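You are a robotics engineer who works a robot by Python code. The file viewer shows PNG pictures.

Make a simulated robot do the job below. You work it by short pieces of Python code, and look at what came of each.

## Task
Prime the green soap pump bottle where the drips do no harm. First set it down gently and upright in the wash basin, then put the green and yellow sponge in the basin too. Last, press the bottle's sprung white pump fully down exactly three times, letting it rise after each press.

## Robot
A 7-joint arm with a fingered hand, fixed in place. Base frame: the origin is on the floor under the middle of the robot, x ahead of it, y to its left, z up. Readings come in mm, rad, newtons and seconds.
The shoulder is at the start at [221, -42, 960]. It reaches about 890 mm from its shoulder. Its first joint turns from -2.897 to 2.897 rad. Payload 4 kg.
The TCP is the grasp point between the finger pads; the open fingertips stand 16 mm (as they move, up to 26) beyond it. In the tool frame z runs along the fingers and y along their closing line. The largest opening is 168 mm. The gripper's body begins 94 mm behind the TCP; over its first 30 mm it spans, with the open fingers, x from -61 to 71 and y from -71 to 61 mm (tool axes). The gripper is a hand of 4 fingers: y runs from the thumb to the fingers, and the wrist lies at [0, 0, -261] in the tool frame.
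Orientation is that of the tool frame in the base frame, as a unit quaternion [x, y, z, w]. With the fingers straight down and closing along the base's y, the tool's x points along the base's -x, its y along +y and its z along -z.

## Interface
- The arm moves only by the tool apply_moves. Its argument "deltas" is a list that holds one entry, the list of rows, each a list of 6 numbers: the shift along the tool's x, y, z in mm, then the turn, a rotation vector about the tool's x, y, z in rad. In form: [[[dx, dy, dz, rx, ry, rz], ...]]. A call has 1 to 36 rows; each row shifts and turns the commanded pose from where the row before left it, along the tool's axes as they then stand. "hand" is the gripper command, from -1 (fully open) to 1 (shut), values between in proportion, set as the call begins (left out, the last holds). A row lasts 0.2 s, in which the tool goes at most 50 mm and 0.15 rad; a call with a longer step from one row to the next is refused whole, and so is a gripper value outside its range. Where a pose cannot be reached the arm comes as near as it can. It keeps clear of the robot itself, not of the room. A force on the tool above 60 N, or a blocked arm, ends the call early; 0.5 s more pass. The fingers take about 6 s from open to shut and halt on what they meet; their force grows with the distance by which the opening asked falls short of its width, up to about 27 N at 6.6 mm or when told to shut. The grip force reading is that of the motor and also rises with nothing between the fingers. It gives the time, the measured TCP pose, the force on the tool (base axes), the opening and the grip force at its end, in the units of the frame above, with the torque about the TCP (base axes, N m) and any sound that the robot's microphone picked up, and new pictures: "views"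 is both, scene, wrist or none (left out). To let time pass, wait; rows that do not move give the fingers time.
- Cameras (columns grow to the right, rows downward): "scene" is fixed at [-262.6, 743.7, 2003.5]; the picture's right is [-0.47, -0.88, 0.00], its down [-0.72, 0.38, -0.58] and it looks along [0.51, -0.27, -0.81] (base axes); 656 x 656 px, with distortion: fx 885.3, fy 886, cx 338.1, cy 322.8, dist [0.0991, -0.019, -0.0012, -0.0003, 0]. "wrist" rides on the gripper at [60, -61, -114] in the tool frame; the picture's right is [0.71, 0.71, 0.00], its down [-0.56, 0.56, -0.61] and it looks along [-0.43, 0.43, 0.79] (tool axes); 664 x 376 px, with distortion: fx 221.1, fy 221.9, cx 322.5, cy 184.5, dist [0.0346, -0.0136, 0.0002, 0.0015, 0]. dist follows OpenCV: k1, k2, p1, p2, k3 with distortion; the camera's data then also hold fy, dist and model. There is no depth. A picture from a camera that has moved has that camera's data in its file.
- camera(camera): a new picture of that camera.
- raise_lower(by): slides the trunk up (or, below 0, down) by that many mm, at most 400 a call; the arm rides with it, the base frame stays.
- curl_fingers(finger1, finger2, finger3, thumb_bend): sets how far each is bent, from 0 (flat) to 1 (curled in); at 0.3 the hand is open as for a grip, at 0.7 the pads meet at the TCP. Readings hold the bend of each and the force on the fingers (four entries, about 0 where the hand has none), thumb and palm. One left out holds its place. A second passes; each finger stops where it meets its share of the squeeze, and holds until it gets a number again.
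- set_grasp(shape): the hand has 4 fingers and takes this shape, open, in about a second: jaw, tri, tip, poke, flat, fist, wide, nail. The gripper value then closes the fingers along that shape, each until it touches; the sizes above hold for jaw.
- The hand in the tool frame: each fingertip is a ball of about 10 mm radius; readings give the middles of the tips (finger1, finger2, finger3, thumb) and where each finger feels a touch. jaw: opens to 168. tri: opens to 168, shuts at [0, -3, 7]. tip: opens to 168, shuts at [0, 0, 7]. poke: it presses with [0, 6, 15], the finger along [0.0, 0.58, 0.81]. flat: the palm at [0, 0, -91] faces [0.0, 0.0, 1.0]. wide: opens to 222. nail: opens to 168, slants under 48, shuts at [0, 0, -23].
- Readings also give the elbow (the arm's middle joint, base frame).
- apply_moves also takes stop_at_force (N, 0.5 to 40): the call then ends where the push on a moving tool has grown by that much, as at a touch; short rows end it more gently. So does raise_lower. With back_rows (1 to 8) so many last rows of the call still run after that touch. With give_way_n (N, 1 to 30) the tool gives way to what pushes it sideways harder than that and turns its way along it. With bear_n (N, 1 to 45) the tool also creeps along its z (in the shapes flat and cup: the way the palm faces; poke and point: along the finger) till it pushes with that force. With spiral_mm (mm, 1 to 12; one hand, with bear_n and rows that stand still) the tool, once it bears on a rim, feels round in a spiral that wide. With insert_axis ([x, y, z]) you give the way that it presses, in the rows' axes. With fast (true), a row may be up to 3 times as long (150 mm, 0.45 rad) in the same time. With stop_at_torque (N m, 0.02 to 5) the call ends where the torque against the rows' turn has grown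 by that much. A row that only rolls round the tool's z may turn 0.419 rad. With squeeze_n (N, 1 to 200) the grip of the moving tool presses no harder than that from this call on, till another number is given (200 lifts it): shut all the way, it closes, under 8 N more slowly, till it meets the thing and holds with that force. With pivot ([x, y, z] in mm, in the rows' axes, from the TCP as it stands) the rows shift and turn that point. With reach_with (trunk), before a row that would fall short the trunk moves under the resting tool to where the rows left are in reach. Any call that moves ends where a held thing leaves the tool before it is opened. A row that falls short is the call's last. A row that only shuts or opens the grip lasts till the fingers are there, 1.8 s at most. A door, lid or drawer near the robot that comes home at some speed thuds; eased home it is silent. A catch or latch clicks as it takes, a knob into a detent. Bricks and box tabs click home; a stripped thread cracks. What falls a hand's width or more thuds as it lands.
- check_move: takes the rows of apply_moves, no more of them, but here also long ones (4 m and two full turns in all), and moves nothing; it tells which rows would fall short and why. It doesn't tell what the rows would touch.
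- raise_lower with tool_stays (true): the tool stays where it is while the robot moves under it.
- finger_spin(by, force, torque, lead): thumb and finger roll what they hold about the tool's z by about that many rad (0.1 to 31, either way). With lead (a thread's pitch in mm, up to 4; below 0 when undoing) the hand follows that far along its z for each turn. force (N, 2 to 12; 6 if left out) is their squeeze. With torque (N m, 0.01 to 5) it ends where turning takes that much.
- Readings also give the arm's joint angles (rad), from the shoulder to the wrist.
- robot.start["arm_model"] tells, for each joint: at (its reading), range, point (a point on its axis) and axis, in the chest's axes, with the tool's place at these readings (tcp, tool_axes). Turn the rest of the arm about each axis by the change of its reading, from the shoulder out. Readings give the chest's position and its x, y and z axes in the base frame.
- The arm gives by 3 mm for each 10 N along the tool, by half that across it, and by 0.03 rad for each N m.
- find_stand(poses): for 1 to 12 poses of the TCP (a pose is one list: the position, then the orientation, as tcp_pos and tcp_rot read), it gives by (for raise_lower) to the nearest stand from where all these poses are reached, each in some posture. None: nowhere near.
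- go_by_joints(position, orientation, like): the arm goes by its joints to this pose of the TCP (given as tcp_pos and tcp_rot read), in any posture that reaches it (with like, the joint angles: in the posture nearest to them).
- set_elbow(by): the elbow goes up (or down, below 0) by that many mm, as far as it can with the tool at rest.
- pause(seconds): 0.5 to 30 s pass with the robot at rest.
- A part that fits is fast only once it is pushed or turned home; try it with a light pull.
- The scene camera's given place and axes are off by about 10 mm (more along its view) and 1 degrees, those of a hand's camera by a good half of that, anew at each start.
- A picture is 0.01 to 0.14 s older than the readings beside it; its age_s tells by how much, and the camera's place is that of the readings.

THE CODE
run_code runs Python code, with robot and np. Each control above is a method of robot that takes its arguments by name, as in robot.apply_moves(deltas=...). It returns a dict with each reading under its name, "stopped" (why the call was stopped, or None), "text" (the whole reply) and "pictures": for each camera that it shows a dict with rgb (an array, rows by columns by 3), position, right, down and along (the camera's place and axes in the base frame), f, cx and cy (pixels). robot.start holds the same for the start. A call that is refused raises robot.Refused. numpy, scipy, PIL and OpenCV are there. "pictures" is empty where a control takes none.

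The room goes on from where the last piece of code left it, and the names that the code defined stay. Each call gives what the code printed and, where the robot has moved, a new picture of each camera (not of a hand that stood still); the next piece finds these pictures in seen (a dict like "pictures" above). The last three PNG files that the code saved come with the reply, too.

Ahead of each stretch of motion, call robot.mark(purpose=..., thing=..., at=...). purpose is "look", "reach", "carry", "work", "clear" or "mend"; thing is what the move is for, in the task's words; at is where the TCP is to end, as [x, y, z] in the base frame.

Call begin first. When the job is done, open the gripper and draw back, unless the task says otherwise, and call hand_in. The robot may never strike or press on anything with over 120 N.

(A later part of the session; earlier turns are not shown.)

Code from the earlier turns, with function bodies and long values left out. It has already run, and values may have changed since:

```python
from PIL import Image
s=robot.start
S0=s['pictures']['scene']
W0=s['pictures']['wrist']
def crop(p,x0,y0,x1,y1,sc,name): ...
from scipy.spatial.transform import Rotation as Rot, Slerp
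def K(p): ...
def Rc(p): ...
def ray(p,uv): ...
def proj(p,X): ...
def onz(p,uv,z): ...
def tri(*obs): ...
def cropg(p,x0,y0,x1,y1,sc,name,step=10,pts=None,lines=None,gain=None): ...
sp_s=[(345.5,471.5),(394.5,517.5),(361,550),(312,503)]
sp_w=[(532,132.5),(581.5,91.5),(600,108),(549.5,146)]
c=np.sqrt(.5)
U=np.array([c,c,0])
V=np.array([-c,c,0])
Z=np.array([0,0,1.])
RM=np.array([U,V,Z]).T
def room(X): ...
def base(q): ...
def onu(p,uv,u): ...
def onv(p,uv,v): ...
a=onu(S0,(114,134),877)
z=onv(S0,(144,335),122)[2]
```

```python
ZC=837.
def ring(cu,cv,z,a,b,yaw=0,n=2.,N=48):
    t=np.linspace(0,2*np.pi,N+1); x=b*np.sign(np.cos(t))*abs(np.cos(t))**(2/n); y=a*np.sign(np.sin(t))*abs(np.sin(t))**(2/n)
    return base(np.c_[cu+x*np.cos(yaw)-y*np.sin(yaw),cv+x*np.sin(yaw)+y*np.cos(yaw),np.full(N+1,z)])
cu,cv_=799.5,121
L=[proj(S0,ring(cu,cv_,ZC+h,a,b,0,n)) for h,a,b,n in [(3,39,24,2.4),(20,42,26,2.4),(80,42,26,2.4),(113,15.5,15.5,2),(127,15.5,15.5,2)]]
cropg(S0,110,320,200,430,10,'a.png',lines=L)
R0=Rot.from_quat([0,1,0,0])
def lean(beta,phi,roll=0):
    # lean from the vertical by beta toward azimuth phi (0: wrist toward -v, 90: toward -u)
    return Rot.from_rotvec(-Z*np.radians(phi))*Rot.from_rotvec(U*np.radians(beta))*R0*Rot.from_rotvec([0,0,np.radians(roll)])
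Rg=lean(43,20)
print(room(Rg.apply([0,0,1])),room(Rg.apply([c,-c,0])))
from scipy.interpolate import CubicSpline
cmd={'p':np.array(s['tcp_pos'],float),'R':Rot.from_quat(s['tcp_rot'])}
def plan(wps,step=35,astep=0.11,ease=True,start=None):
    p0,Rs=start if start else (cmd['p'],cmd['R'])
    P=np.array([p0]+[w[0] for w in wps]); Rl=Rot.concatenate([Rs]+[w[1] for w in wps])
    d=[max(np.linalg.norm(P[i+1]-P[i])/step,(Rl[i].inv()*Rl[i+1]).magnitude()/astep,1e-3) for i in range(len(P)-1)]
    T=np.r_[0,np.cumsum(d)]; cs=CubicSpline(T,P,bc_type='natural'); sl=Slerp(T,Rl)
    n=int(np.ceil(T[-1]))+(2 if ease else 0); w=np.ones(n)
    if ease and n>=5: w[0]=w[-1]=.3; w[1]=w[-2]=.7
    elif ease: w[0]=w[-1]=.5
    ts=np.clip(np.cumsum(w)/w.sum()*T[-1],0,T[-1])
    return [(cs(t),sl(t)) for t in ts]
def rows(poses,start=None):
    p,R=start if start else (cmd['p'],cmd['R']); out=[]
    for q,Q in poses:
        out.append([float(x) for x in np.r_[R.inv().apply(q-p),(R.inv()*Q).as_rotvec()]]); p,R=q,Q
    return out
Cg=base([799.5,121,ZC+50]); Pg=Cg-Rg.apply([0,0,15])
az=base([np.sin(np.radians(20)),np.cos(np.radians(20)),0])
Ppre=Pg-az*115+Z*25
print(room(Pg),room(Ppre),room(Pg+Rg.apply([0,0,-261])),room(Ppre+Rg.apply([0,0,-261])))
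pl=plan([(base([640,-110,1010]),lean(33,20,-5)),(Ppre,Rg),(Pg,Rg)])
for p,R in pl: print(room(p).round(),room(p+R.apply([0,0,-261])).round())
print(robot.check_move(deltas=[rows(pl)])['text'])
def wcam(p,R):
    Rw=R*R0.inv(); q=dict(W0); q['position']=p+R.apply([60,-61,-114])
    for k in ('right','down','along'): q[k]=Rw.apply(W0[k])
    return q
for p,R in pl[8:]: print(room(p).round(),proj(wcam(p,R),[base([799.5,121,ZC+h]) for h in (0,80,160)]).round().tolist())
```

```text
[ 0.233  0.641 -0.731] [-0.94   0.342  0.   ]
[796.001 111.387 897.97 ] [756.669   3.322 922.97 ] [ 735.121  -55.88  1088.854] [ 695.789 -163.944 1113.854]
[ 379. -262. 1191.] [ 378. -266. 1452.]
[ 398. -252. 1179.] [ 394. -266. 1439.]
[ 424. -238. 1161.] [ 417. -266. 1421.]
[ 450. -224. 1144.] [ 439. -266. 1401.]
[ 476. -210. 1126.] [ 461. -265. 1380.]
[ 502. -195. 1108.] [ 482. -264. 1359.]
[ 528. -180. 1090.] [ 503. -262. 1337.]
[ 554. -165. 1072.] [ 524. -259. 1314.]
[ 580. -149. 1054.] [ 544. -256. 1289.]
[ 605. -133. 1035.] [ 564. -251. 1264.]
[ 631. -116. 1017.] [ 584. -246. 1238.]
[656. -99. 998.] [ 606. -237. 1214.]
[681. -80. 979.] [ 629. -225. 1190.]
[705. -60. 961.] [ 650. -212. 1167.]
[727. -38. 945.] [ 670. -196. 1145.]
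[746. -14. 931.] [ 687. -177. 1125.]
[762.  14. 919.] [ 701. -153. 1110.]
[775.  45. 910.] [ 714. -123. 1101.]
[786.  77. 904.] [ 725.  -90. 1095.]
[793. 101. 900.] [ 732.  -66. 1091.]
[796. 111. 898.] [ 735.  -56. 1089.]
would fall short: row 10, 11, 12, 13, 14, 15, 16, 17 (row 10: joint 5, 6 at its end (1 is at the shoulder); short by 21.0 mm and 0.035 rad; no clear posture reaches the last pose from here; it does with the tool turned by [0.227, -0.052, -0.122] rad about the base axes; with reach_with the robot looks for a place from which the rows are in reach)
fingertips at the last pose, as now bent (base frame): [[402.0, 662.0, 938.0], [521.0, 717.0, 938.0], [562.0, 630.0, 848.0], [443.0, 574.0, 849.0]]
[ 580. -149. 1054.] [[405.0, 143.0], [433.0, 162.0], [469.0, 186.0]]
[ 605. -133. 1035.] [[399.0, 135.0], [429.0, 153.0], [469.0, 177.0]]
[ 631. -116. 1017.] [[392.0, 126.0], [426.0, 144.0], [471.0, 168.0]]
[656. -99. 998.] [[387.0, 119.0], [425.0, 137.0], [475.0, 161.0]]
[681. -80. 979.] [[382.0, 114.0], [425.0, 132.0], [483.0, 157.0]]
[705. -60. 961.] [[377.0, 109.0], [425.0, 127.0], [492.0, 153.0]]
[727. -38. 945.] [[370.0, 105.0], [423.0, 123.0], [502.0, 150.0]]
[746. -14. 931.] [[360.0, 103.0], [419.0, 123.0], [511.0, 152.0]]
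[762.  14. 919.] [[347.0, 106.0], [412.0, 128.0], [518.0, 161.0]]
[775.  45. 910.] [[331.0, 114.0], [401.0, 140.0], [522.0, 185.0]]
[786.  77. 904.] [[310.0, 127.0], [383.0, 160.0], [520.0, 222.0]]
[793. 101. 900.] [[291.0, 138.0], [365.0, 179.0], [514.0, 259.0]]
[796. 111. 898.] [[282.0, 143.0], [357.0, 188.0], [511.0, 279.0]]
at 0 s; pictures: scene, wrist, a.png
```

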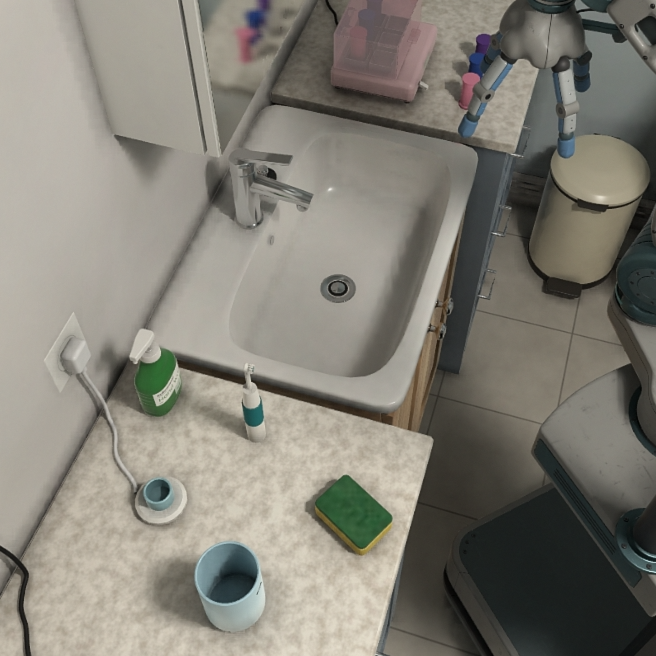

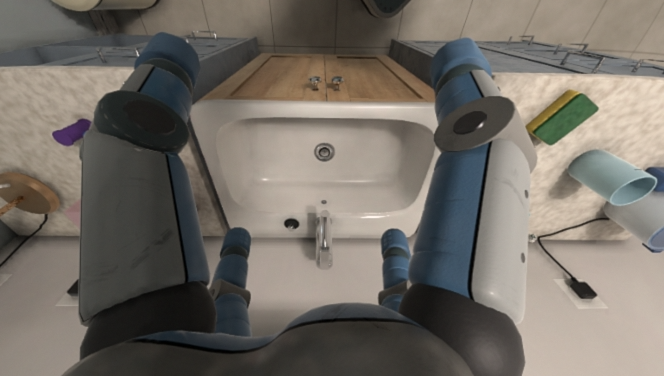

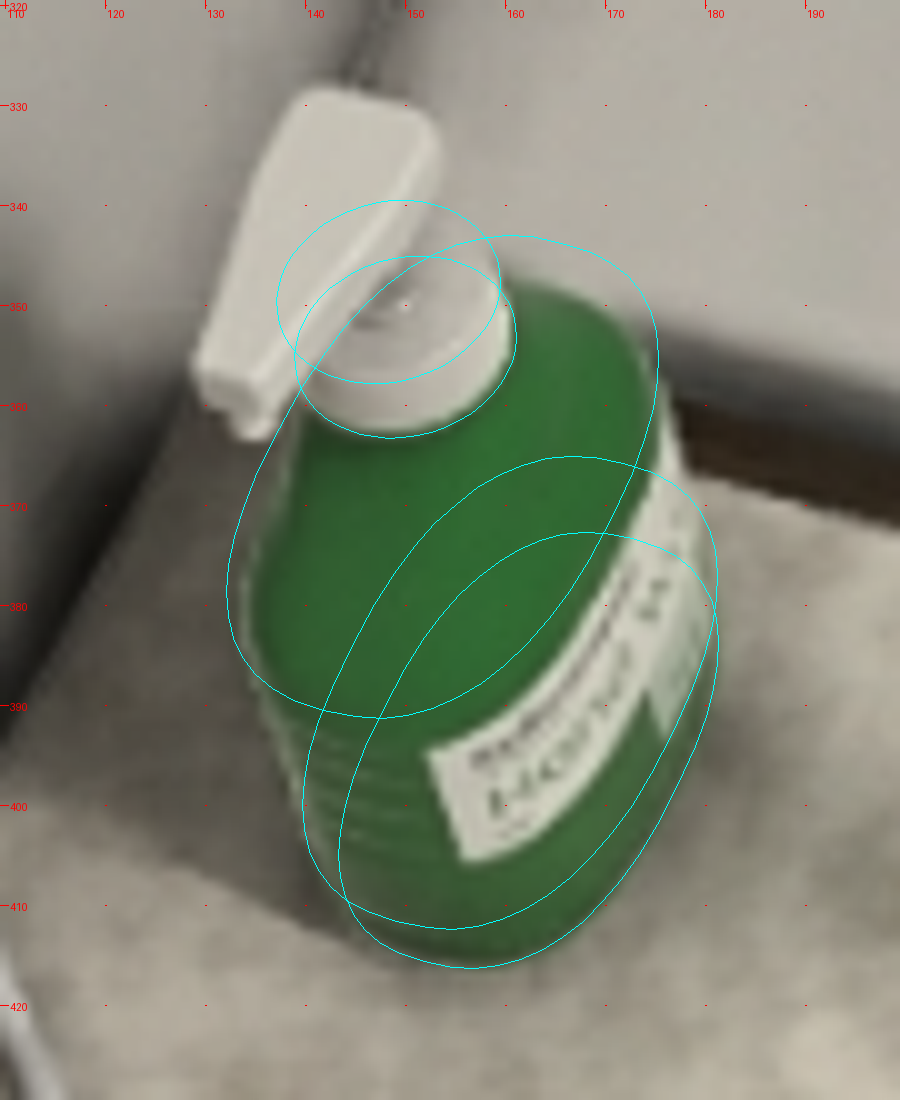

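```python
from scipy.optimize import least_squares
am=s['arm_model']; q0=np.array(am['at']); rng=np.array(am['range']); PT=np.array(am['point']); AX=np.array(am['axis']); AX/=np.linalg.norm(AX,axis=1)[:,None]
chest=np.array(s['chest position'])
def fk(q,dz=0):
    R=np.eye(3);t=np.zeros(3);pts=[]
    for i in range(7):
        pts.append(R@PT[i]+t)
        Ri=Rot.from_rotvec(AX[i]*(q[i]-q0[i])).as_matrix(); t=t+R@(PT[i]-Ri@PT[i]); R=R@Ri
    o=chest+Z*dz
    return R@np.array(am['tcp'])+t+o, Rot.from_matrix(R)*R0, np.array(pts)+o
def ik(p,R,qi,dz=0,w=.5,m=0.03):
    def f(q):
        a,b,_=fk(q,dz); return np.r_[a-p,300*(b*R.inv()).as_rotvec(),w*(q-qi)]
    r=least_squares(f,np.clip(qi,rng[:,0]+m+1e-3,rng[:,1]-m-1e-3),bounds=(rng[:,0]+m,rng[:,1]-m),max_nfev=60)
    return r.x,np.linalg.norm(r.fun[:6])
qi=np.array([-0.8,0,1.0,0.6,-0.7,1.0,-0.5])
for beta in (35,42,50):
  for phi in (20,30,40,50,60):
    R=lean(beta,phi); p=Cg-R.apply([0,0,15])
    q,e=ik(p,R,qi); print(beta,phi,q.round(2),round(e,1),room(fk(q)[2][3]).round(),room(fk(q)[2][5]).round())
```

```text
35 20 [-0.73  0.02  1.18  0.53 -1.04  0.89  0.51] 20.5 [ 463.  -70. 1107.] [ 719.  -24. 1108.]
35 30 [-0.77  0.04  1.09  0.69 -0.88  0.85  0.51] 0.0 [ 457.  -59. 1130.] [ 720.  -16. 1113.]
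35 40 [-0.87  0.12  0.86  1.09 -0.61  0.67  0.39] 0.0 [ 430.  -35. 1183.] [ 698.   -0. 1113.]
35 50 [-0.96  0.18  0.76  1.27 -0.45  0.57  0.44] 0.0 [ 413.  -13. 1205.] [ 678.   19. 1113.]
35 60 [-1.05  0.23  0.7   1.38 -0.31  0.49  0.53] 0.0 [ 398.    9. 1218.] [ 662.   42. 1113.]
42 20 [-0.69  0.02  1.23  0.51 -1.12  0.77  0.52] 14.7 [ 465.  -88. 1094.] [ 718.  -49. 1089.]
42 30 [-0.77  0.09  1.    0.94 -0.86  0.64  0.36] 0.0 [ 447.  -69. 1152.] [ 707.  -39. 1092.]
42 40 [-0.88  0.18  0.82  1.25 -0.66  0.48  0.32] 0.0 [ 424.  -45. 1191.] [ 681.  -20. 1092.]
42 50 [-0.98  0.25  0.72  1.43 -0.51  0.36  0.37] 0.0 [ 405.  -21. 1213.] [ 658.    2. 1092.]
42 60 [-1.09  0.32  0.66  1.53 -0.36  0.28  0.47] 0.0 [ 389.    5. 1226.] [ 640.   29. 1092.]
50 20 [-0.65  0.02  1.3   0.47 -1.2   0.64  0.52] 9.6 [ 466. -106. 1075.] [ 715.  -75. 1063.]
50 30 [-0.77  0.14  0.99  1.08 -0.92  0.45  0.27] 0.0 [ 444.  -83. 1154.] [ 694.  -62. 1064.]
50 40 [-0.89  0.24  0.82  1.38 -0.75  0.29  0.24] 0.0 [ 422.  -57. 1192.] [ 664.  -41. 1064.]
50 50 [-1.    0.34  0.72  1.56 -0.6   0.15  0.29] 0.0 [ 403.  -30. 1214.] [ 638.  -15. 1064.]
50 60 [-1.13  0.42  0.65  1.67 -0.45  0.04  0.39] 0.0 [ 385.    0. 1227.] [ 616.   15. 1064.]
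at 0 s; pictures: none, as the robot has not moved
```

```python
Rg=lean(39,31,-90); az=base([np.sin(np.radians(31)),np.cos(np.radians(31)),0])
Cg=base([799.5,121,ZC+48]); Pg=Cg-Rg.apply([0,0,15])
print('cam at grasp',room(Pg+Rg.apply([60,-61,-114])))
qg,e=ik(Pg,Rg,np.array([-0.8,0,1.0,0.8,-0.8,0.8,-1.1]));print(qg,e)
P1=Pg-az*170+Z*60
q1,e=ik(P1,Rg,qg);print(q1,e,room(P1),room(fk(q1)[2][5]))
wps=[]
for t in np.linspace(0,1,7)[1:]:
    p,R,pts=fk(q0+(q1-q0)*t); wps.append((p,R)); print((q0+(q1-q0)*t).round(2),room(p).round(),room(pts[5]).round(),room(R.apply([0,0,1])))
wps[-1]=(P1,Rg)
pl=plan(wps); print(len(pl))
print(robot.check_move(deltas=[rows(pl+[(Pg,Rg)])])['text'])
# straight TCP line with the same turn
wps2=[(cmd['p']+(P1-cmd['p'])*t,w[1]) for t,w in zip(np.linspace(0,1,7)[1:],wps)]
pl2=plan(wps2); print(len(pl2))
print(robot.check_move(deltas=[rows(pl2+[(Pg,Rg)])])['text'])
q=q0
for p,R in pl2:
    q,e=ik(p,R,q,m=0); print(q.round(2),round(e,1),room(p).round(),room(fk(q)[2][5]).round())
```

```text
cam at grasp [724.048  -5.946 931.407]
[-0.749  0.032  0.994  0.916 -0.814  0.691 -1.18 ] 0.0010148435347331634
[-0.577  0.164  0.608  1.402 -0.969  0.719 -1.376] 0.0020454883157244507 [707.082 -32.81  956.657] [ 622.461 -173.484 1159.306]
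[ 0.12 -0.58  0.03  1.25 -0.16  1.79 -1.15] [ 455. -274. 1157.] [ 440. -260. 1417.] [ 0.056 -0.056 -0.997]
[-0.02 -0.43  0.15  1.28 -0.32  1.58 -1.19] [ 532. -262. 1112.] [ 499. -249. 1370.] [ 0.129 -0.047 -0.99 ]
[-0.16 -0.28  0.26  1.31 -0.48  1.36 -1.24] [ 600. -228. 1064.] [ 547. -235. 1319.] [ 0.203  0.03  -0.979]
[-0.3  -0.13  0.38  1.34 -0.65  1.15 -1.29] [ 652. -174. 1018.] [ 583. -217. 1266.] [ 0.264  0.166 -0.95 ]
[-0.44  0.02  0.49  1.37 -0.81  0.93 -1.33] [ 688. -107.  981.] [ 608. -197. 1212.] [ 0.304  0.345 -0.888]
[-0.58  0.16  0.61  1.4  -0.97  0.72 -1.38] [707. -33. 957.] [ 622. -173. 1159.] [ 0.324  0.539 -0.777]
18
every row is in reach
fingertips at the last pose, as now bent (base frame): [[429.0, 580.0, 850.0], [405.0, 680.0, 933.0], [532.0, 712.0, 933.0], [557.0, 612.0, 850.0]]
16
every row is in reach
fingertips at the last pose, as now bent (base frame): [[429.0, 580.0, 850.0], [405.0, 680.0, 933.0], [532.0, 711.0, 933.0], [557.0, 612.0, 850.0]]
[ 0.25 -0.74 -0.09  1.25 -0.01  1.97 -1.09] 0.0 [ 379. -261. 1191.] [ 377. -259. 1452.]
[ 0.22 -0.76 -0.1   1.3  -0.06  1.91 -1.06] 0.0 [ 395. -250. 1179.] [ 389. -243. 1440.]
[ 0.19 -0.78 -0.09  1.37 -0.16  1.81 -0.99] 0.0 [ 419. -233. 1162.] [ 407. -220. 1422.]
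[ 0.16 -0.78 -0.07  1.41 -0.28  1.72 -0.92] 0.0 [ 443. -216. 1145.] [ 423. -202. 1404.]
[ 0.12 -0.74 -0.04  1.43 -0.51  1.64 -0.78] 0.0 [ 467. -200. 1128.] [ 439. -186. 1387.]
[ 0.31 -0.98  0.18  1.23 -0.88  1.6  -0.45] 0.0 [ 491. -183. 1111.] [ 454. -173. 1369.]
[ 0.44 -1.14  0.36  1.04 -1.02  1.56 -0.36] 0.0 [ 515. -166. 1094.] [ 470. -165. 1350.]
[ 0.5  -1.23  0.51  0.88 -1.09  1.52 -0.34] 0.0 [ 539. -150. 1076.] [ 486. -157. 1332.]
[ 0.53 -1.27  0.62  0.76 -1.12  1.46 -0.38] 0.0 [ 563. -133. 1059.] [ 502. -156. 1312.]
[ 0.53 -1.27  0.73  0.66 -1.13  1.4  -0.43] 0.0 [ 587. -116. 1042.] [ 520. -154. 1291.]
[ 0.52 -1.26  0.82  0.58 -1.13  1.31 -0.5 ] 0.0 [ 611. -100. 1025.] [ 538. -156. 1269.]
[ 0.49 -1.22  0.9   0.53 -1.13  1.22 -0.57] 0.0 [ 635.  -83. 1008.] [ 558. -160. 1245.]
[ 0.44 -1.15  0.97  0.49 -1.12  1.12 -0.65] 0.0 [659. -66. 991.] [ 579. -164. 1219.]
[ 0.37 -1.07  1.04  0.47 -1.12  1.   -0.72] 0.0 [683. -49. 974.] [ 600. -169. 1190.]
[ 0.3  -0.99  1.09  0.47 -1.13  0.92 -0.77] 0.0 [700. -38. 962.] [ 615. -172. 1169.]
[ 0.27 -0.95  1.11  0.47 -1.13  0.89 -0.79] 0.0 [707. -33. 957.] [ 622. -174. 1159.]
at 0 s; pictures: scene, wrist
```

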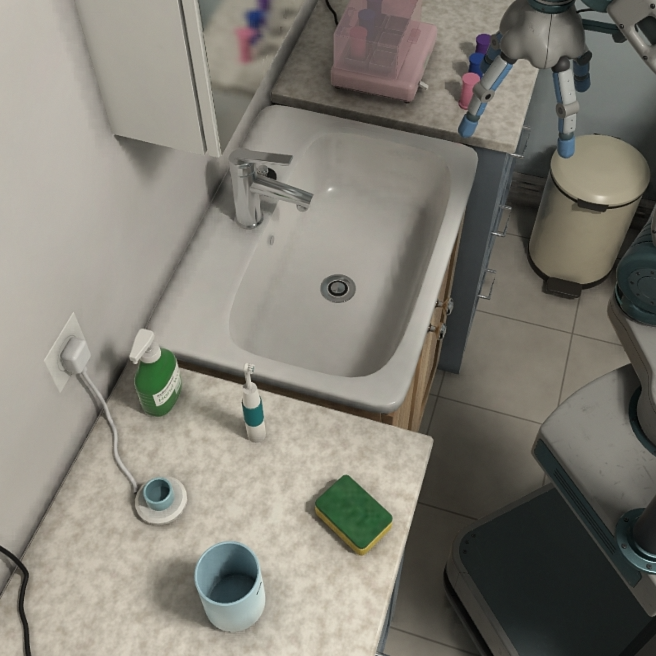

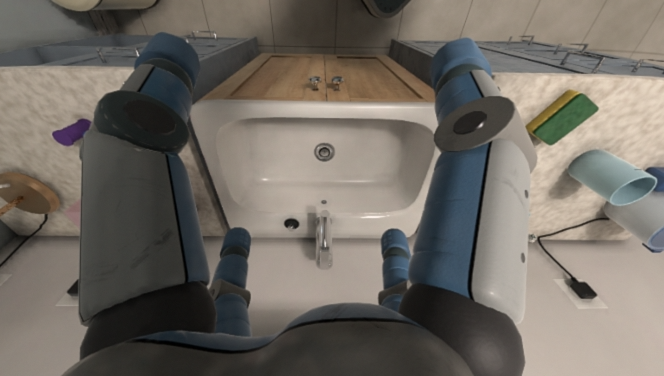

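```python
def show(r):
    print('stopped',r['stopped'],'t',r['time_s'],'room',room(r['tcp_pos']).round(1),'cmd',room(cmd['p']).round(1),'rot err',round((Rot.from_quat(r['tcp_rot'])*cmd['R'].inv()).magnitude(),3))
    print(r['text'])
def go(poses,**kw):
    global last
    r=robot.apply_moves(deltas=[rows(poses)],**kw); last=r
    if r['stopped']: cmd['p']=np.array(r['tcp_pos'],float);cmd['R']=Rot.from_quat(r['tcp_rot'])
    else: cmd['p'],cmd['R']=poses[-1]
    show(r); return r
hv=lambda r_:1-2*(2*(r_-10))/168
wps=[]
for t in np.linspace(0,1,7)[1:]:
    q=q0+(q1-q0)*t; q[0]-=0.09*np.sin(np.pi*t); p,R,pts=fk(q); wps.append((p,R)); print(room(p).round())
wps[-1]=(P1,Rg)
pl=plan(wps)
ck=robot.check_move(deltas=[rows(pl+[(Pg,Rg)])])['text'];print(ck)
if ck.startswith('every'):
    robot.mark(purpose='reach',thing='green soap pump bottle',at=Pg.tolist())
    r1=go(pl,hand=hv(69),views='both')
```

```text
[ 465. -256. 1157.]
[ 548. -223. 1112.]
[ 614. -177. 1064.]
[ 661. -126. 1018.]
[690. -78. 981.]
[707. -33. 957.]
every row is in reach
fingertips at the last pose, as now bent (base frame): [[429.0, 581.0, 850.0], [405.0, 680.0, 933.0], [532.0, 712.0, 933.0], [557.0, 612.0, 850.0]]
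stopped None t 4.0 room [707.  -32.5 956.4] cmd [707.1 -32.8 956.7] rot err 0.002
time_s: 4.0
tcp_pos: [522.9, 477.0, 956.4]
tcp_rot: [-0.465, 0.82, 0.322, 0.09]
contact_force: [-0.7, -0.4, 0.0]
moment: [-0.03, 0.01, -0.03]
width: 119.6
finger_force: 0.1
shape: jaw
bend: [0.42, 0.42, 0.42, 0.42]
finger forces: [0.0, 0.0, 0.1, 0.0, 0.0, 0.0]
fingertips: [[68.8, -0.3, 6.3], [0.1, 69.4, 7.3], [-69.0, 0.5, 7.5], [-0.5, -67.9, 7.5]]
joint angles: [-0.089, -0.515, 0.691, 1.25, -0.88, 0.702, -1.244]
elbow: [385.6, 125.6, 1218.8]
joints allow a turn about the tool's z of: [4.363, -2.443]
trunk travel left (down, up): [-524.0, 66.0]
chest position: [-0.1, -0.1, 1040.3]
chest axes: [[1.0, 0.0, 0.0], [0.0, 1.0, 0.0], [0.0, 0.0, 1.0]]
at 4 s; pictures: scene, wrist
```

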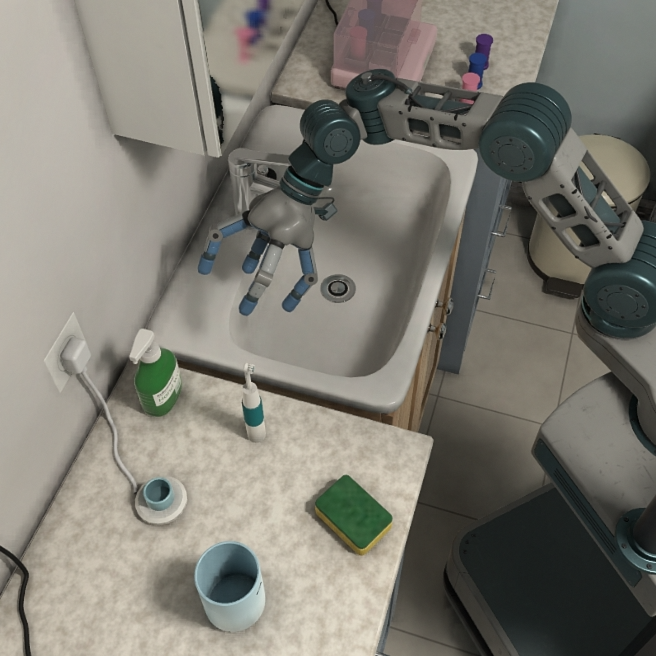

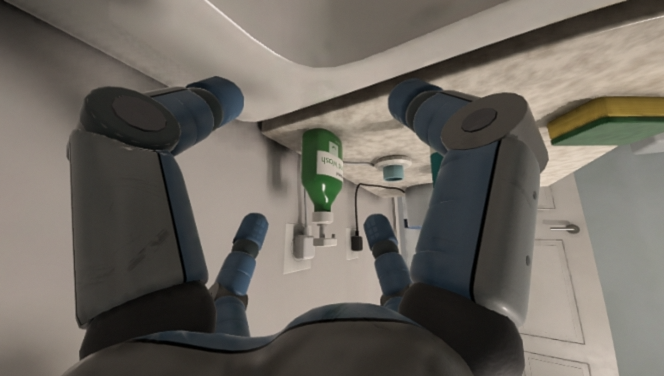

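```python
S1=r1['pictures']['scene'];W1=r1['pictures']['wrist']
S1=seen['scene'];W1=seen['wrist']
def tips(r): return np.array(r['tcp_pos'])+Rot.from_quat(r['tcp_rot']).apply(r['fingertips'])
prof=[(2,37,23,2.3),(15,41,26,2.3),(72,41,26,2.3),(113,15,15,2),(127,15,15,2),(160,11,11,2)]
cropg(W1,270,110,380,270,7,'a.png',lines=[proj(W1,ring(cu,cv_,ZC+h,a,b,0,n)) for h,a,b,n in prof])
cropg(S1,185,80,375,325,5,'b.png',pts=proj(S1,tips(r1)))
cropg(W1,60,60,560,320,3,'c.png',step=20,pts=proj(W1,tips(r1)))
```

```text
at 4 s; pictures: a.png, b.png, c.png
```

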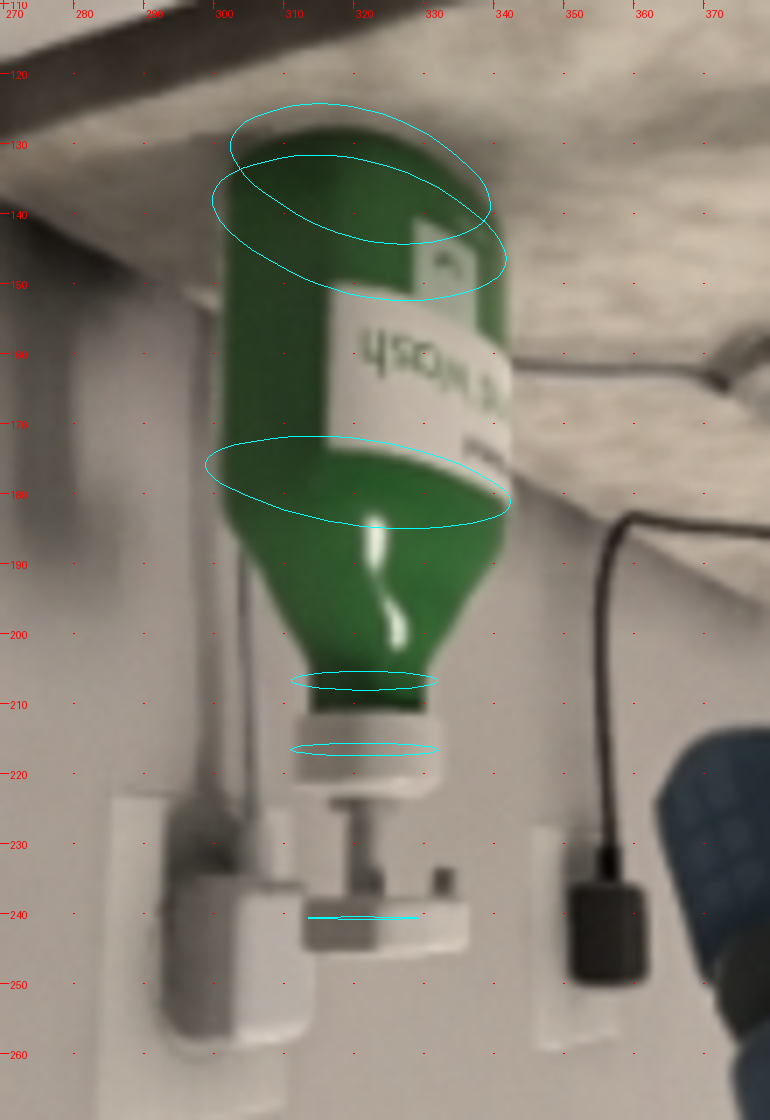

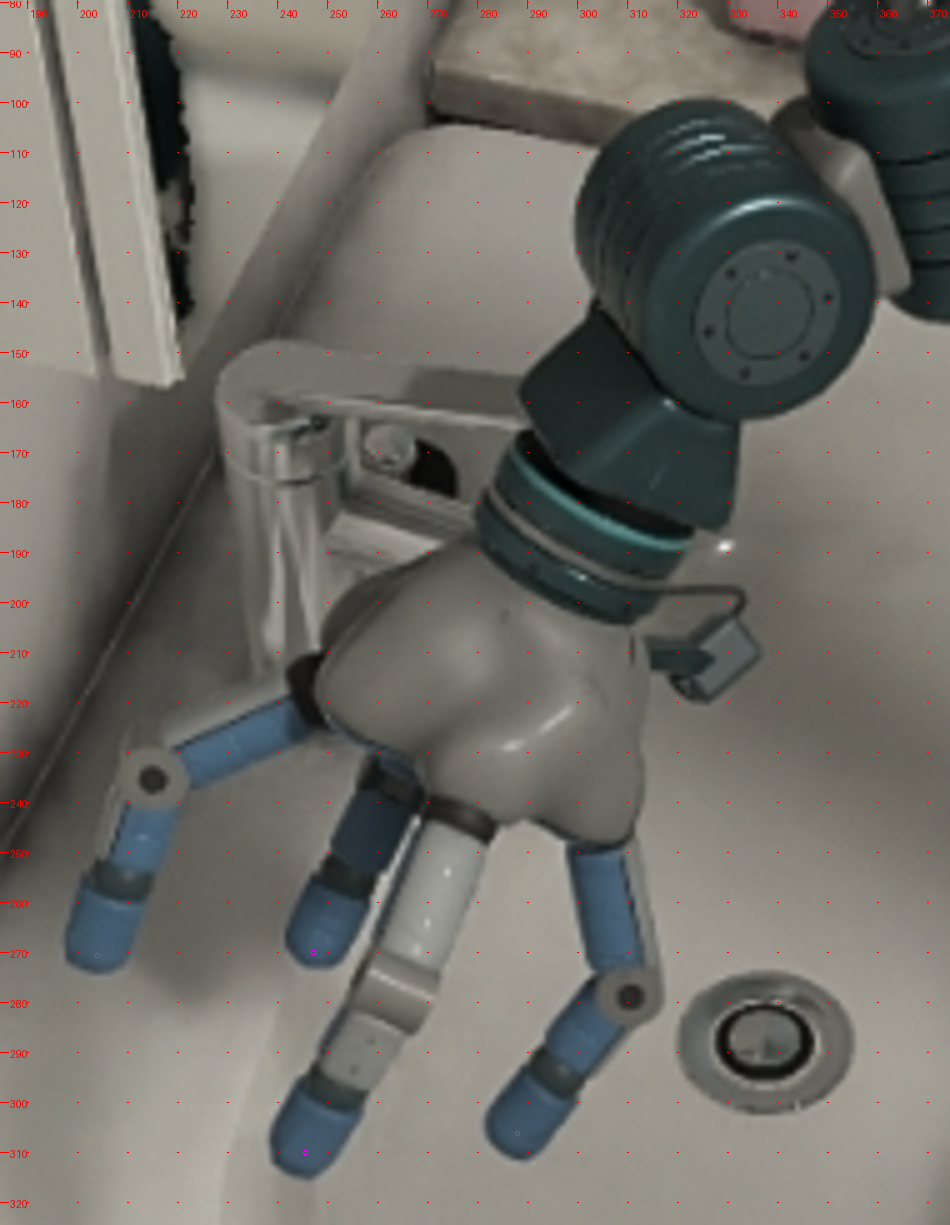

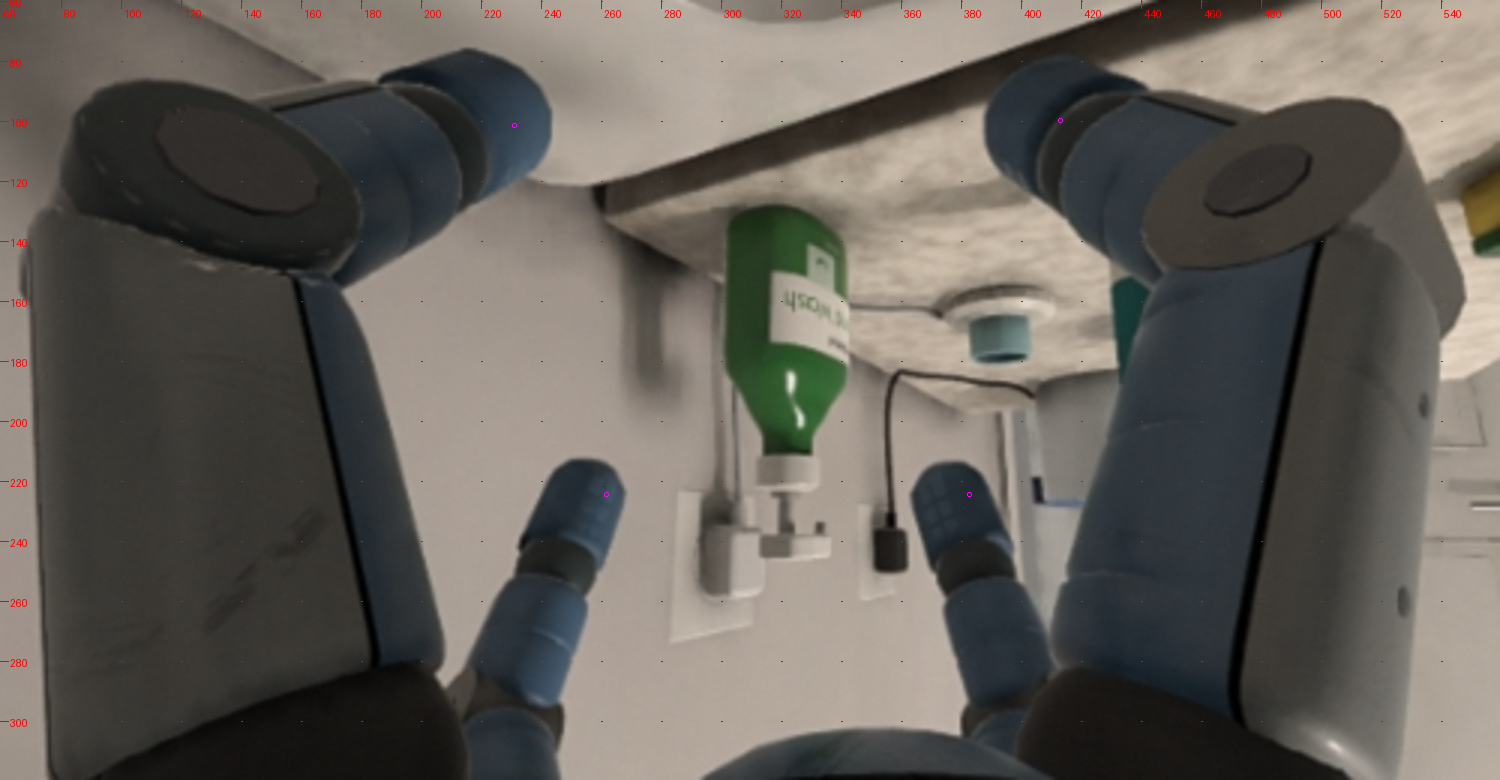

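```python
def mont(ims,name):
    W=sum(i.width for i in ims);H=max(i.height for i in ims);m=Image.new('RGB',(W,H));x=0
    for i in ims: m.paste(i,(x,0));x+=i.width
    m.save(name)
mont([cropg(S1,35,300,105,400,8,None),cropg(S1,125,460,195,535,8,None)],'a.png')
mont([cropg(W1,275,210,375,280,7,None,gain=(20,190)),cropg(W1,360,140,430,190,7,None),cropg(W0,540,260,620,320,6,None)],'b.png')
mont([cropg(W1,535,80,664,160,6,None),cropg(W0,200,215,430,300,4,None)],'c.png')
```

```text
at 4 s; pictures: a.png, b.png, c.png
```

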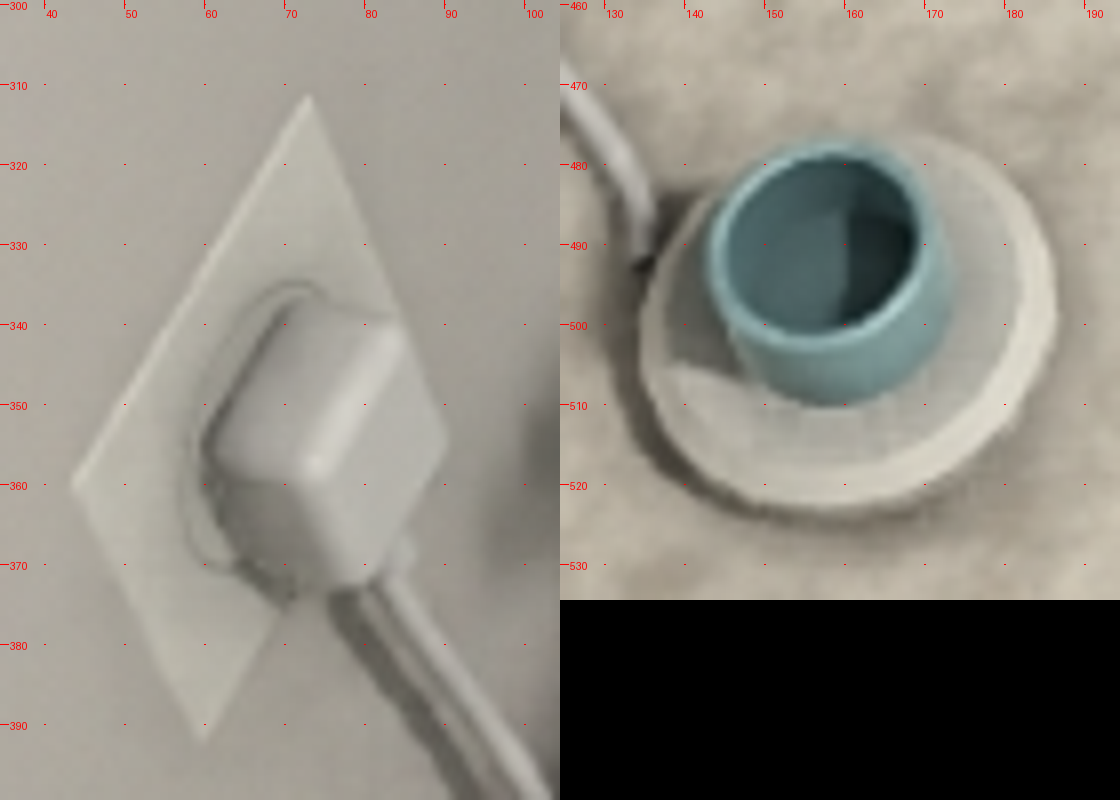

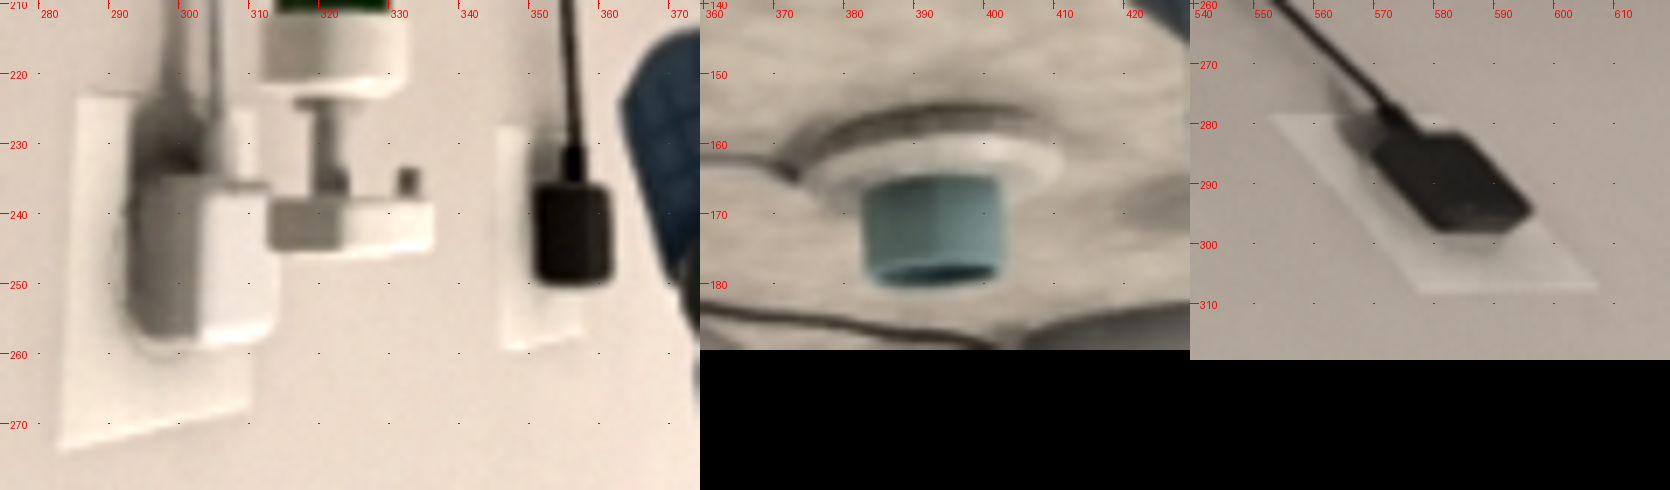

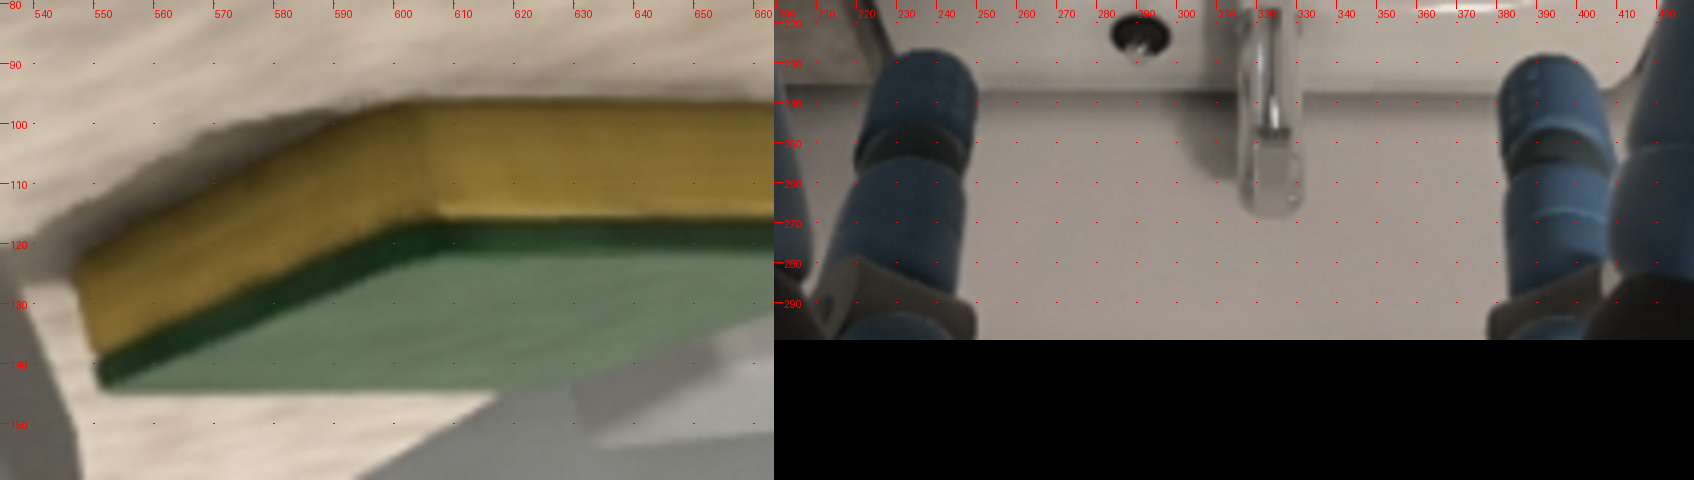

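```python
def adj(p,x):
    q=dict(p); R=Rc(p); R2=R@Rot.from_rotvec(x[3:6]).as_matrix()
    q['position']=np.array(p['position'])+R@x[:3]; q['right'],q['down'],q['along']=R2.T; return q
PIC={'S':S0,'W0':W0,'W1':W1}
OBS={
'pl1a':{'S':(73,311),'W1':(282.5,274.5)},'pl1b':{'S':(43.3,360.3),'W1':(310.3,267.7)},'pl1c':{'S':(59.8,392.5),'W1':(311,225)},
'pl2a':{'W0':(552,278.3),'W1':(345.5,227.3)},'pl2b':{'W0':(577.8,308.5),'W1':(345.7,260)},'pl2c':{'W0':(608,307.3),'W1':(358,257.5)},
'charger':{'S':(157,490),'W1':(392.7,178.5)},'collar':{'S':(148.5,348.5),'W1':(322,222.5)},'nozzle':{'S':(135,361.7),'W1':(332.8,233.5)},
'headR':{'S':(153.5,330.5),'W1':(323.5,246.5)},'headW':{'S':(140,327.3),'W1':(312.5,245.5)},
'spA':{'S':sp_s[0],'W0':sp_w[0],'W1':(603,121.5)},'spB':{'S':sp_s[1],'W0':sp_w[1]},'spC':{'S':sp_s[2],'W0':sp_w[2]},'spD':{'S':sp_s[3],'W0':sp_w[3],'W1':(549,145)},
'drain':{'S':(337.7,288),'W0':(323.7,151.5)},'over':{'S':(270.8,239.5),'W0':(323.2,201.3)},
'knob1':{'S':(448,305),'W0':(314.5,80)},'knob2':{'S':(441,330),'W0':(337,80)},
}
FD=np.array([[1,0,0],[0,1,0],[-1,0,0],[0,-1,0.]])
POSE={0:(np.array(s['tcp_pos']),Rot.from_quat(s['tcp_rot'])),1:(np.array(r1['tcp_pos']),Rot.from_quat(r1['tcp_rot']))}
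# (pose, cam, finger, kind, uv, sigma)
FO=[(0,'W0',2,'t',(236.3,239.5),1),(0,'W0',1,'t',(393.5,240.5),1),(1,'W1',2,'t',(254.5,224.5),1),(1,'W1',1,'t',(376,225.5),1),
(1,'W1',3,'t',(218,100),2),(1,'W1',0,'t',(411.5,102),2),
(0,'W0',3,'k',(149,116),2),(0,'W0',0,'k',(470,122),2),(1,'W1',3,'k',(139.5,113.5),1.5),(1,'W1',0,'k',(479,119.5),1.5),
(1,'S',2,'k',(215,235.3),.7),(1,'S',0,'k',(310.7,278.7),.7),(0,'S',1,'k',(487.3,96),.7),(0,'S',0,'k',(559.5,110),.7),(0,'S',2,'k',(493.5,42),.7),
(0,'S',1,'t',(465,128.5),1.5),(0,'S',0,'t',(565.5,149),1.5),(0,'S',3,'t',(581.5,84),1.5),
(1,'S',2,'t',(203.7,267.5),1.5),(1,'S',3,'t',(248,266.7),1.5),(1,'S',1,'t',(245.3,308),1.5),(1,'S',0,'t',(288,305),1.5)]
def BA(verbose=True):
    names=list(OBS); X0=np.array([tri(*[(PIC[k],uv) for k,uv in OBS[n].items()])[0] for n in names])
    x0=np.r_[np.zeros(12),93,6,69,6,85,-45,85,-45,11,X0.ravel()]
    def f(x,pr=False):
        C={k:adj(p,x[:6] if k[0]=='S' else x[6:12]) for k,p in PIC.items()}
        res=list(x[:12]/np.array([7,7,10,.012,.012,.012,4,4,5,.008,.008,.008]))
        res+=[(x[12]-93.2)/1,(x[14]-69)/1.5,(x[13]-7)/3,(x[15]-7)/3]
        X=x[21:].reshape(-1,3)
        for n,P in zip(names,X):
            es=[proj(C[k],P)[0]-uv for k,uv in OBS[n].items()]
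            for e in es: res+=list(e/0.6)
            if pr: print(n,room(P).round(1),np.round(es,1).tolist())
        for po,k,fi,kind,uv,sg in FO:
            p,R=POSE[po]; d=FD[fi]
            if kind=='t': L=d*x[12+2*po]+Z*x[13+2*po]
            else:
                L=d*x[16+2*po]+Z*x[17+2*po]; side=np.cross(Z,d); L=L+side*x[20]*np.sign(R.inv().apply(C[k]['position']-p)@side)
            e=proj(C[k],p+R.apply(L))[0]-uv; res+=list(e/sg)
            if pr: print(po,k,fi,kind,e.round(1))
        w=[room(P)[0] for n,P in zip(names,X) if n.startswith('pl')]; res+=list((w-np.mean(w))/1.5)
        w=[P[2] for n,P in zip(names,X) if n.startswith('sp')]; res+=list((w-np.mean(w))/.7)
        return np.array(res)
    r=least_squares(f,x0,loss='soft_l1',x_scale='jac'); f(r.x,verbose); print(r.x[:21],r.cost)
    return r.x[:6],r.x[6:12],dict(zip(names,r.x[21:].reshape(-1,3))),r.x[12:21]
xs,xw,PTS,fg=BA()
```

```text
pl1a [ 878.1  148.7 1053.7] [[-0.0, -0.2], [0.2, -0.1]]
pl1b [ 877.8  230.2 1053. ] [[-0.0, -0.0], [-0.0, -0.0]]
pl1c [877.7 229.9 972.4] [[-0.1, -0.1], [0.1, -0.1]]
pl2a [878.1 399.1 972.6] [[0.0, -0.4], [-0.1, 0.3]]
pl2b [ 878.5  399.6 1054.6] [[-0.0, -0.2], [0.2, 0.3]]
pl2c [ 877.4  481.1 1053.8] [[0.1, 0.1], [-0.2, -0.2]]
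charger [725.1 288.9 881.4] [[-0.0, -0.0], [0.0, -0.0]]
collar [793.7 129.3 973.8] [[-0.2, -0.3], [0.4, -0.2]]
nozzle [794.7 163.8 989.3] [[0.0, 0.0], [-0.1, 0.0]]
headR [ 785.   118.2 1006.3] [[-0.1, -0.2], [0.2, -0.1]]
headW [ 804.2  119.4 1006.1] [[0.2, 0.4], [-0.4, 0.2]]
spA [486.9 182.1 872.2] [[-0.5, 0.4], [-0.2, 0.8], [0.3, -0.2]]
spB [402.5 226.  871.6] [[0.1, -0.2], [0.3, 0.2]]
spC [432.7 284.1 872.1] [[0.3, 0.3], [-0.2, 0.4]]
spD [515.3 239.2 871.9] [[1.1, -0.4], [0.6, -0.4], [-1.4, -0.1]]
drain [ 633.4 -250.8  702.4] [[0.1, 0.1], [-0.1, 0.2]]
over [ 760.  -251.   795.7] [[0.1, 0.3], [-0.3, 0.6]]
knob1 [ 428.7 -278.7  696.1] [[-0.1, -0.1], [0.0, -0.1]]
knob2 [ 427.9 -220.9  694.9] [[-0.1, -0.1], [0.0, -0.2]]
0 W0 2 t [ 1.3 -0.1]
0 W0 1 t [1.2 0. ]
1 W1 2 t [-1.2  0.3]
1 W1 1 t [-0.3  0.2]
1 W1 3 t [ 2.  -2.1]
1 W1 0 t [-4.4 -1. ]
0 W0 3 k [3.3 0.5]
0 W0 0 k [ 3.9 -0.5]
1 W1 3 k [-2.1  0.6]
1 W1 0 k [-1.7 -0.2]
1 S 2 k [-0.2 -0. ]
1 S 0 k [-0.2  0.3]
0 S 1 k [ 0.2 -0. ]
0 S 0 k [0.  0.1]
0 S 2 k [-0.1 -0.1]
0 S 1 t [0.9 0.3]
0 S 0 t [-0.3  0.1]
0 S 3 t [-0.2  0. ]
1 S 2 t [0.4 0. ]
1 S 3 t [-0.1  0.4]
1 S 1 t [-0.1 -0.5]
1 S 0 t [-0.2 -0.4]
[  8.575  -6.516 -12.16   -0.006  -0.004  -0.006   2.182  -0.576  -1.092  -0.008   0.017  -0.01   93.571   4.826  69.642   5.137  75.938 -51.414  78.135
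 -53.559  10.817] 21.83279882836284
at 4 s; pictures: none, as the robot has not moved
```

```python
Sa=adj(S1,xs);W1a=adj(W1,xw);W0a=adj(W0,xw)
for X,p,uv in [(PTS['spC'],Sa,(361,557)),(PTS['spB'],W0a,(569,87.5)),(PTS['spA'],W1a,(599,95.7))]:
    zs=np.arange(800,870.,.5); e=np.linalg.norm(proj(p,[[X[0],X[1],z] for z in zs])-uv,axis=1); print(zs[e.argmin()],e.min())
ZC=844.
print('corner',room(onz(W1a,(262,131),ZC)),room(onz(W1a,(300,154),ZC)),room(onz(Sa,(128,358),ZC)),room(onz(Sa,(180,367),ZC)),room(onz(Sa,(110,394),ZC)))
print('brush',room(onz(Sa,(256.5,434),ZC)))
a=onu(Sa,(114,134),880);print('cab',a,onv(Sa,(219,156),a[1]))
print('tap',onv(Sa,(311,199),-251),onv(Sa,(291,159),-251),onv(Sa,(249,219),-251))
cu,cv_=794.3,129
prof=[(1,36,21,2.3),(10,40,24.5,2.3),(75,40,24.5,2.3),(104,12,12,2),(115,14.5,14.5,2),(130,14.5,14.5,2),(162,10,10,2)]
mont([cropg(W1a,285,115,355,255,7,None,lines=[proj(W1a,ring(cu,cv_,ZC+h,a,b,0,n)) for h,a,b,n in prof]),cropg(Sa,115,320,195,425,9,None,lines=[proj(Sa,ring(cu,cv_,ZC+h,a,b,0,n)) for h,a,b,n in prof])],'a.png')
Rg=lean(41,30,-90); az=base([np.sin(np.radians(30)),np.cos(np.radians(30)),0])
Cg=base([cu,cv_,ZC+50]); Pg=Cg-Rg.apply([0,0,6])
P2=Pg-az*62+Z*30
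for p in (P2,Pg):
    q,e=ik(p,Rg,qg); print(room(p),q,e,room(fk(q)[2][4:6]),room(p+Rg.apply(r1['fingertips'])))
print(robot.check_move(deltas=[rows(plan([(P2,Rg),(Pg,Rg)])+[(Pg+Z*30,Rg)])])['text'])
```

```text
847.5 0.07577402788537284
843.5 0.1121200368656726
843.0 2.9179796061035472
corner [859.805  64.557 844.   ] [866.265 168.993 844.   ] [873.597  83.429 844.   ] [789.599  74.739 844.   ] [871.382 151.141 844.   ]
brush [634.526 149.609 844.   ]
cab [ 880.     -47.399 1193.11 ] [ 731.015  -47.399 1198.226]
tap [ 680.254 -251.     927.394] [ 711.647 -251.    1009.185] [ 798.346 -251.     838.35 ]
[761.332  71.897 928.528] [-0.69   0.065  0.798  1.189 -0.87   0.639 -1.276] 0.0014247330445405588 [[ 622.898 -125.742 1144.799]
 [ 675.692  -76.278 1125.319]] [[703.013  67.76  891.718]
 [739.658 132.645 955.167]
 [824.284  84.061 955.109]
 [787.694  20.826 891.601]]
[792.332 125.591 898.528] [-0.753  0.027  0.983  0.953 -0.823  0.644 -1.197] 0.0003142155379117977 [[ 655.95   -74.639 1113.468]
 [ 706.692  -22.59  1095.315]] [[734.013 121.453 861.718]
 [770.658 186.338 925.167]
 [855.284 137.754 925.109]
 [818.694  74.519 861.601]]
every row is in reach
fingertips at the last pose, as now bent (base frame): [[433.0, 606.0, 892.0], [413.0, 677.0, 956.0], [508.0, 702.0, 956.0], [526.0, 631.0, 892.0]]
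at 4 s; pictures: scene, wrist, a.png
```

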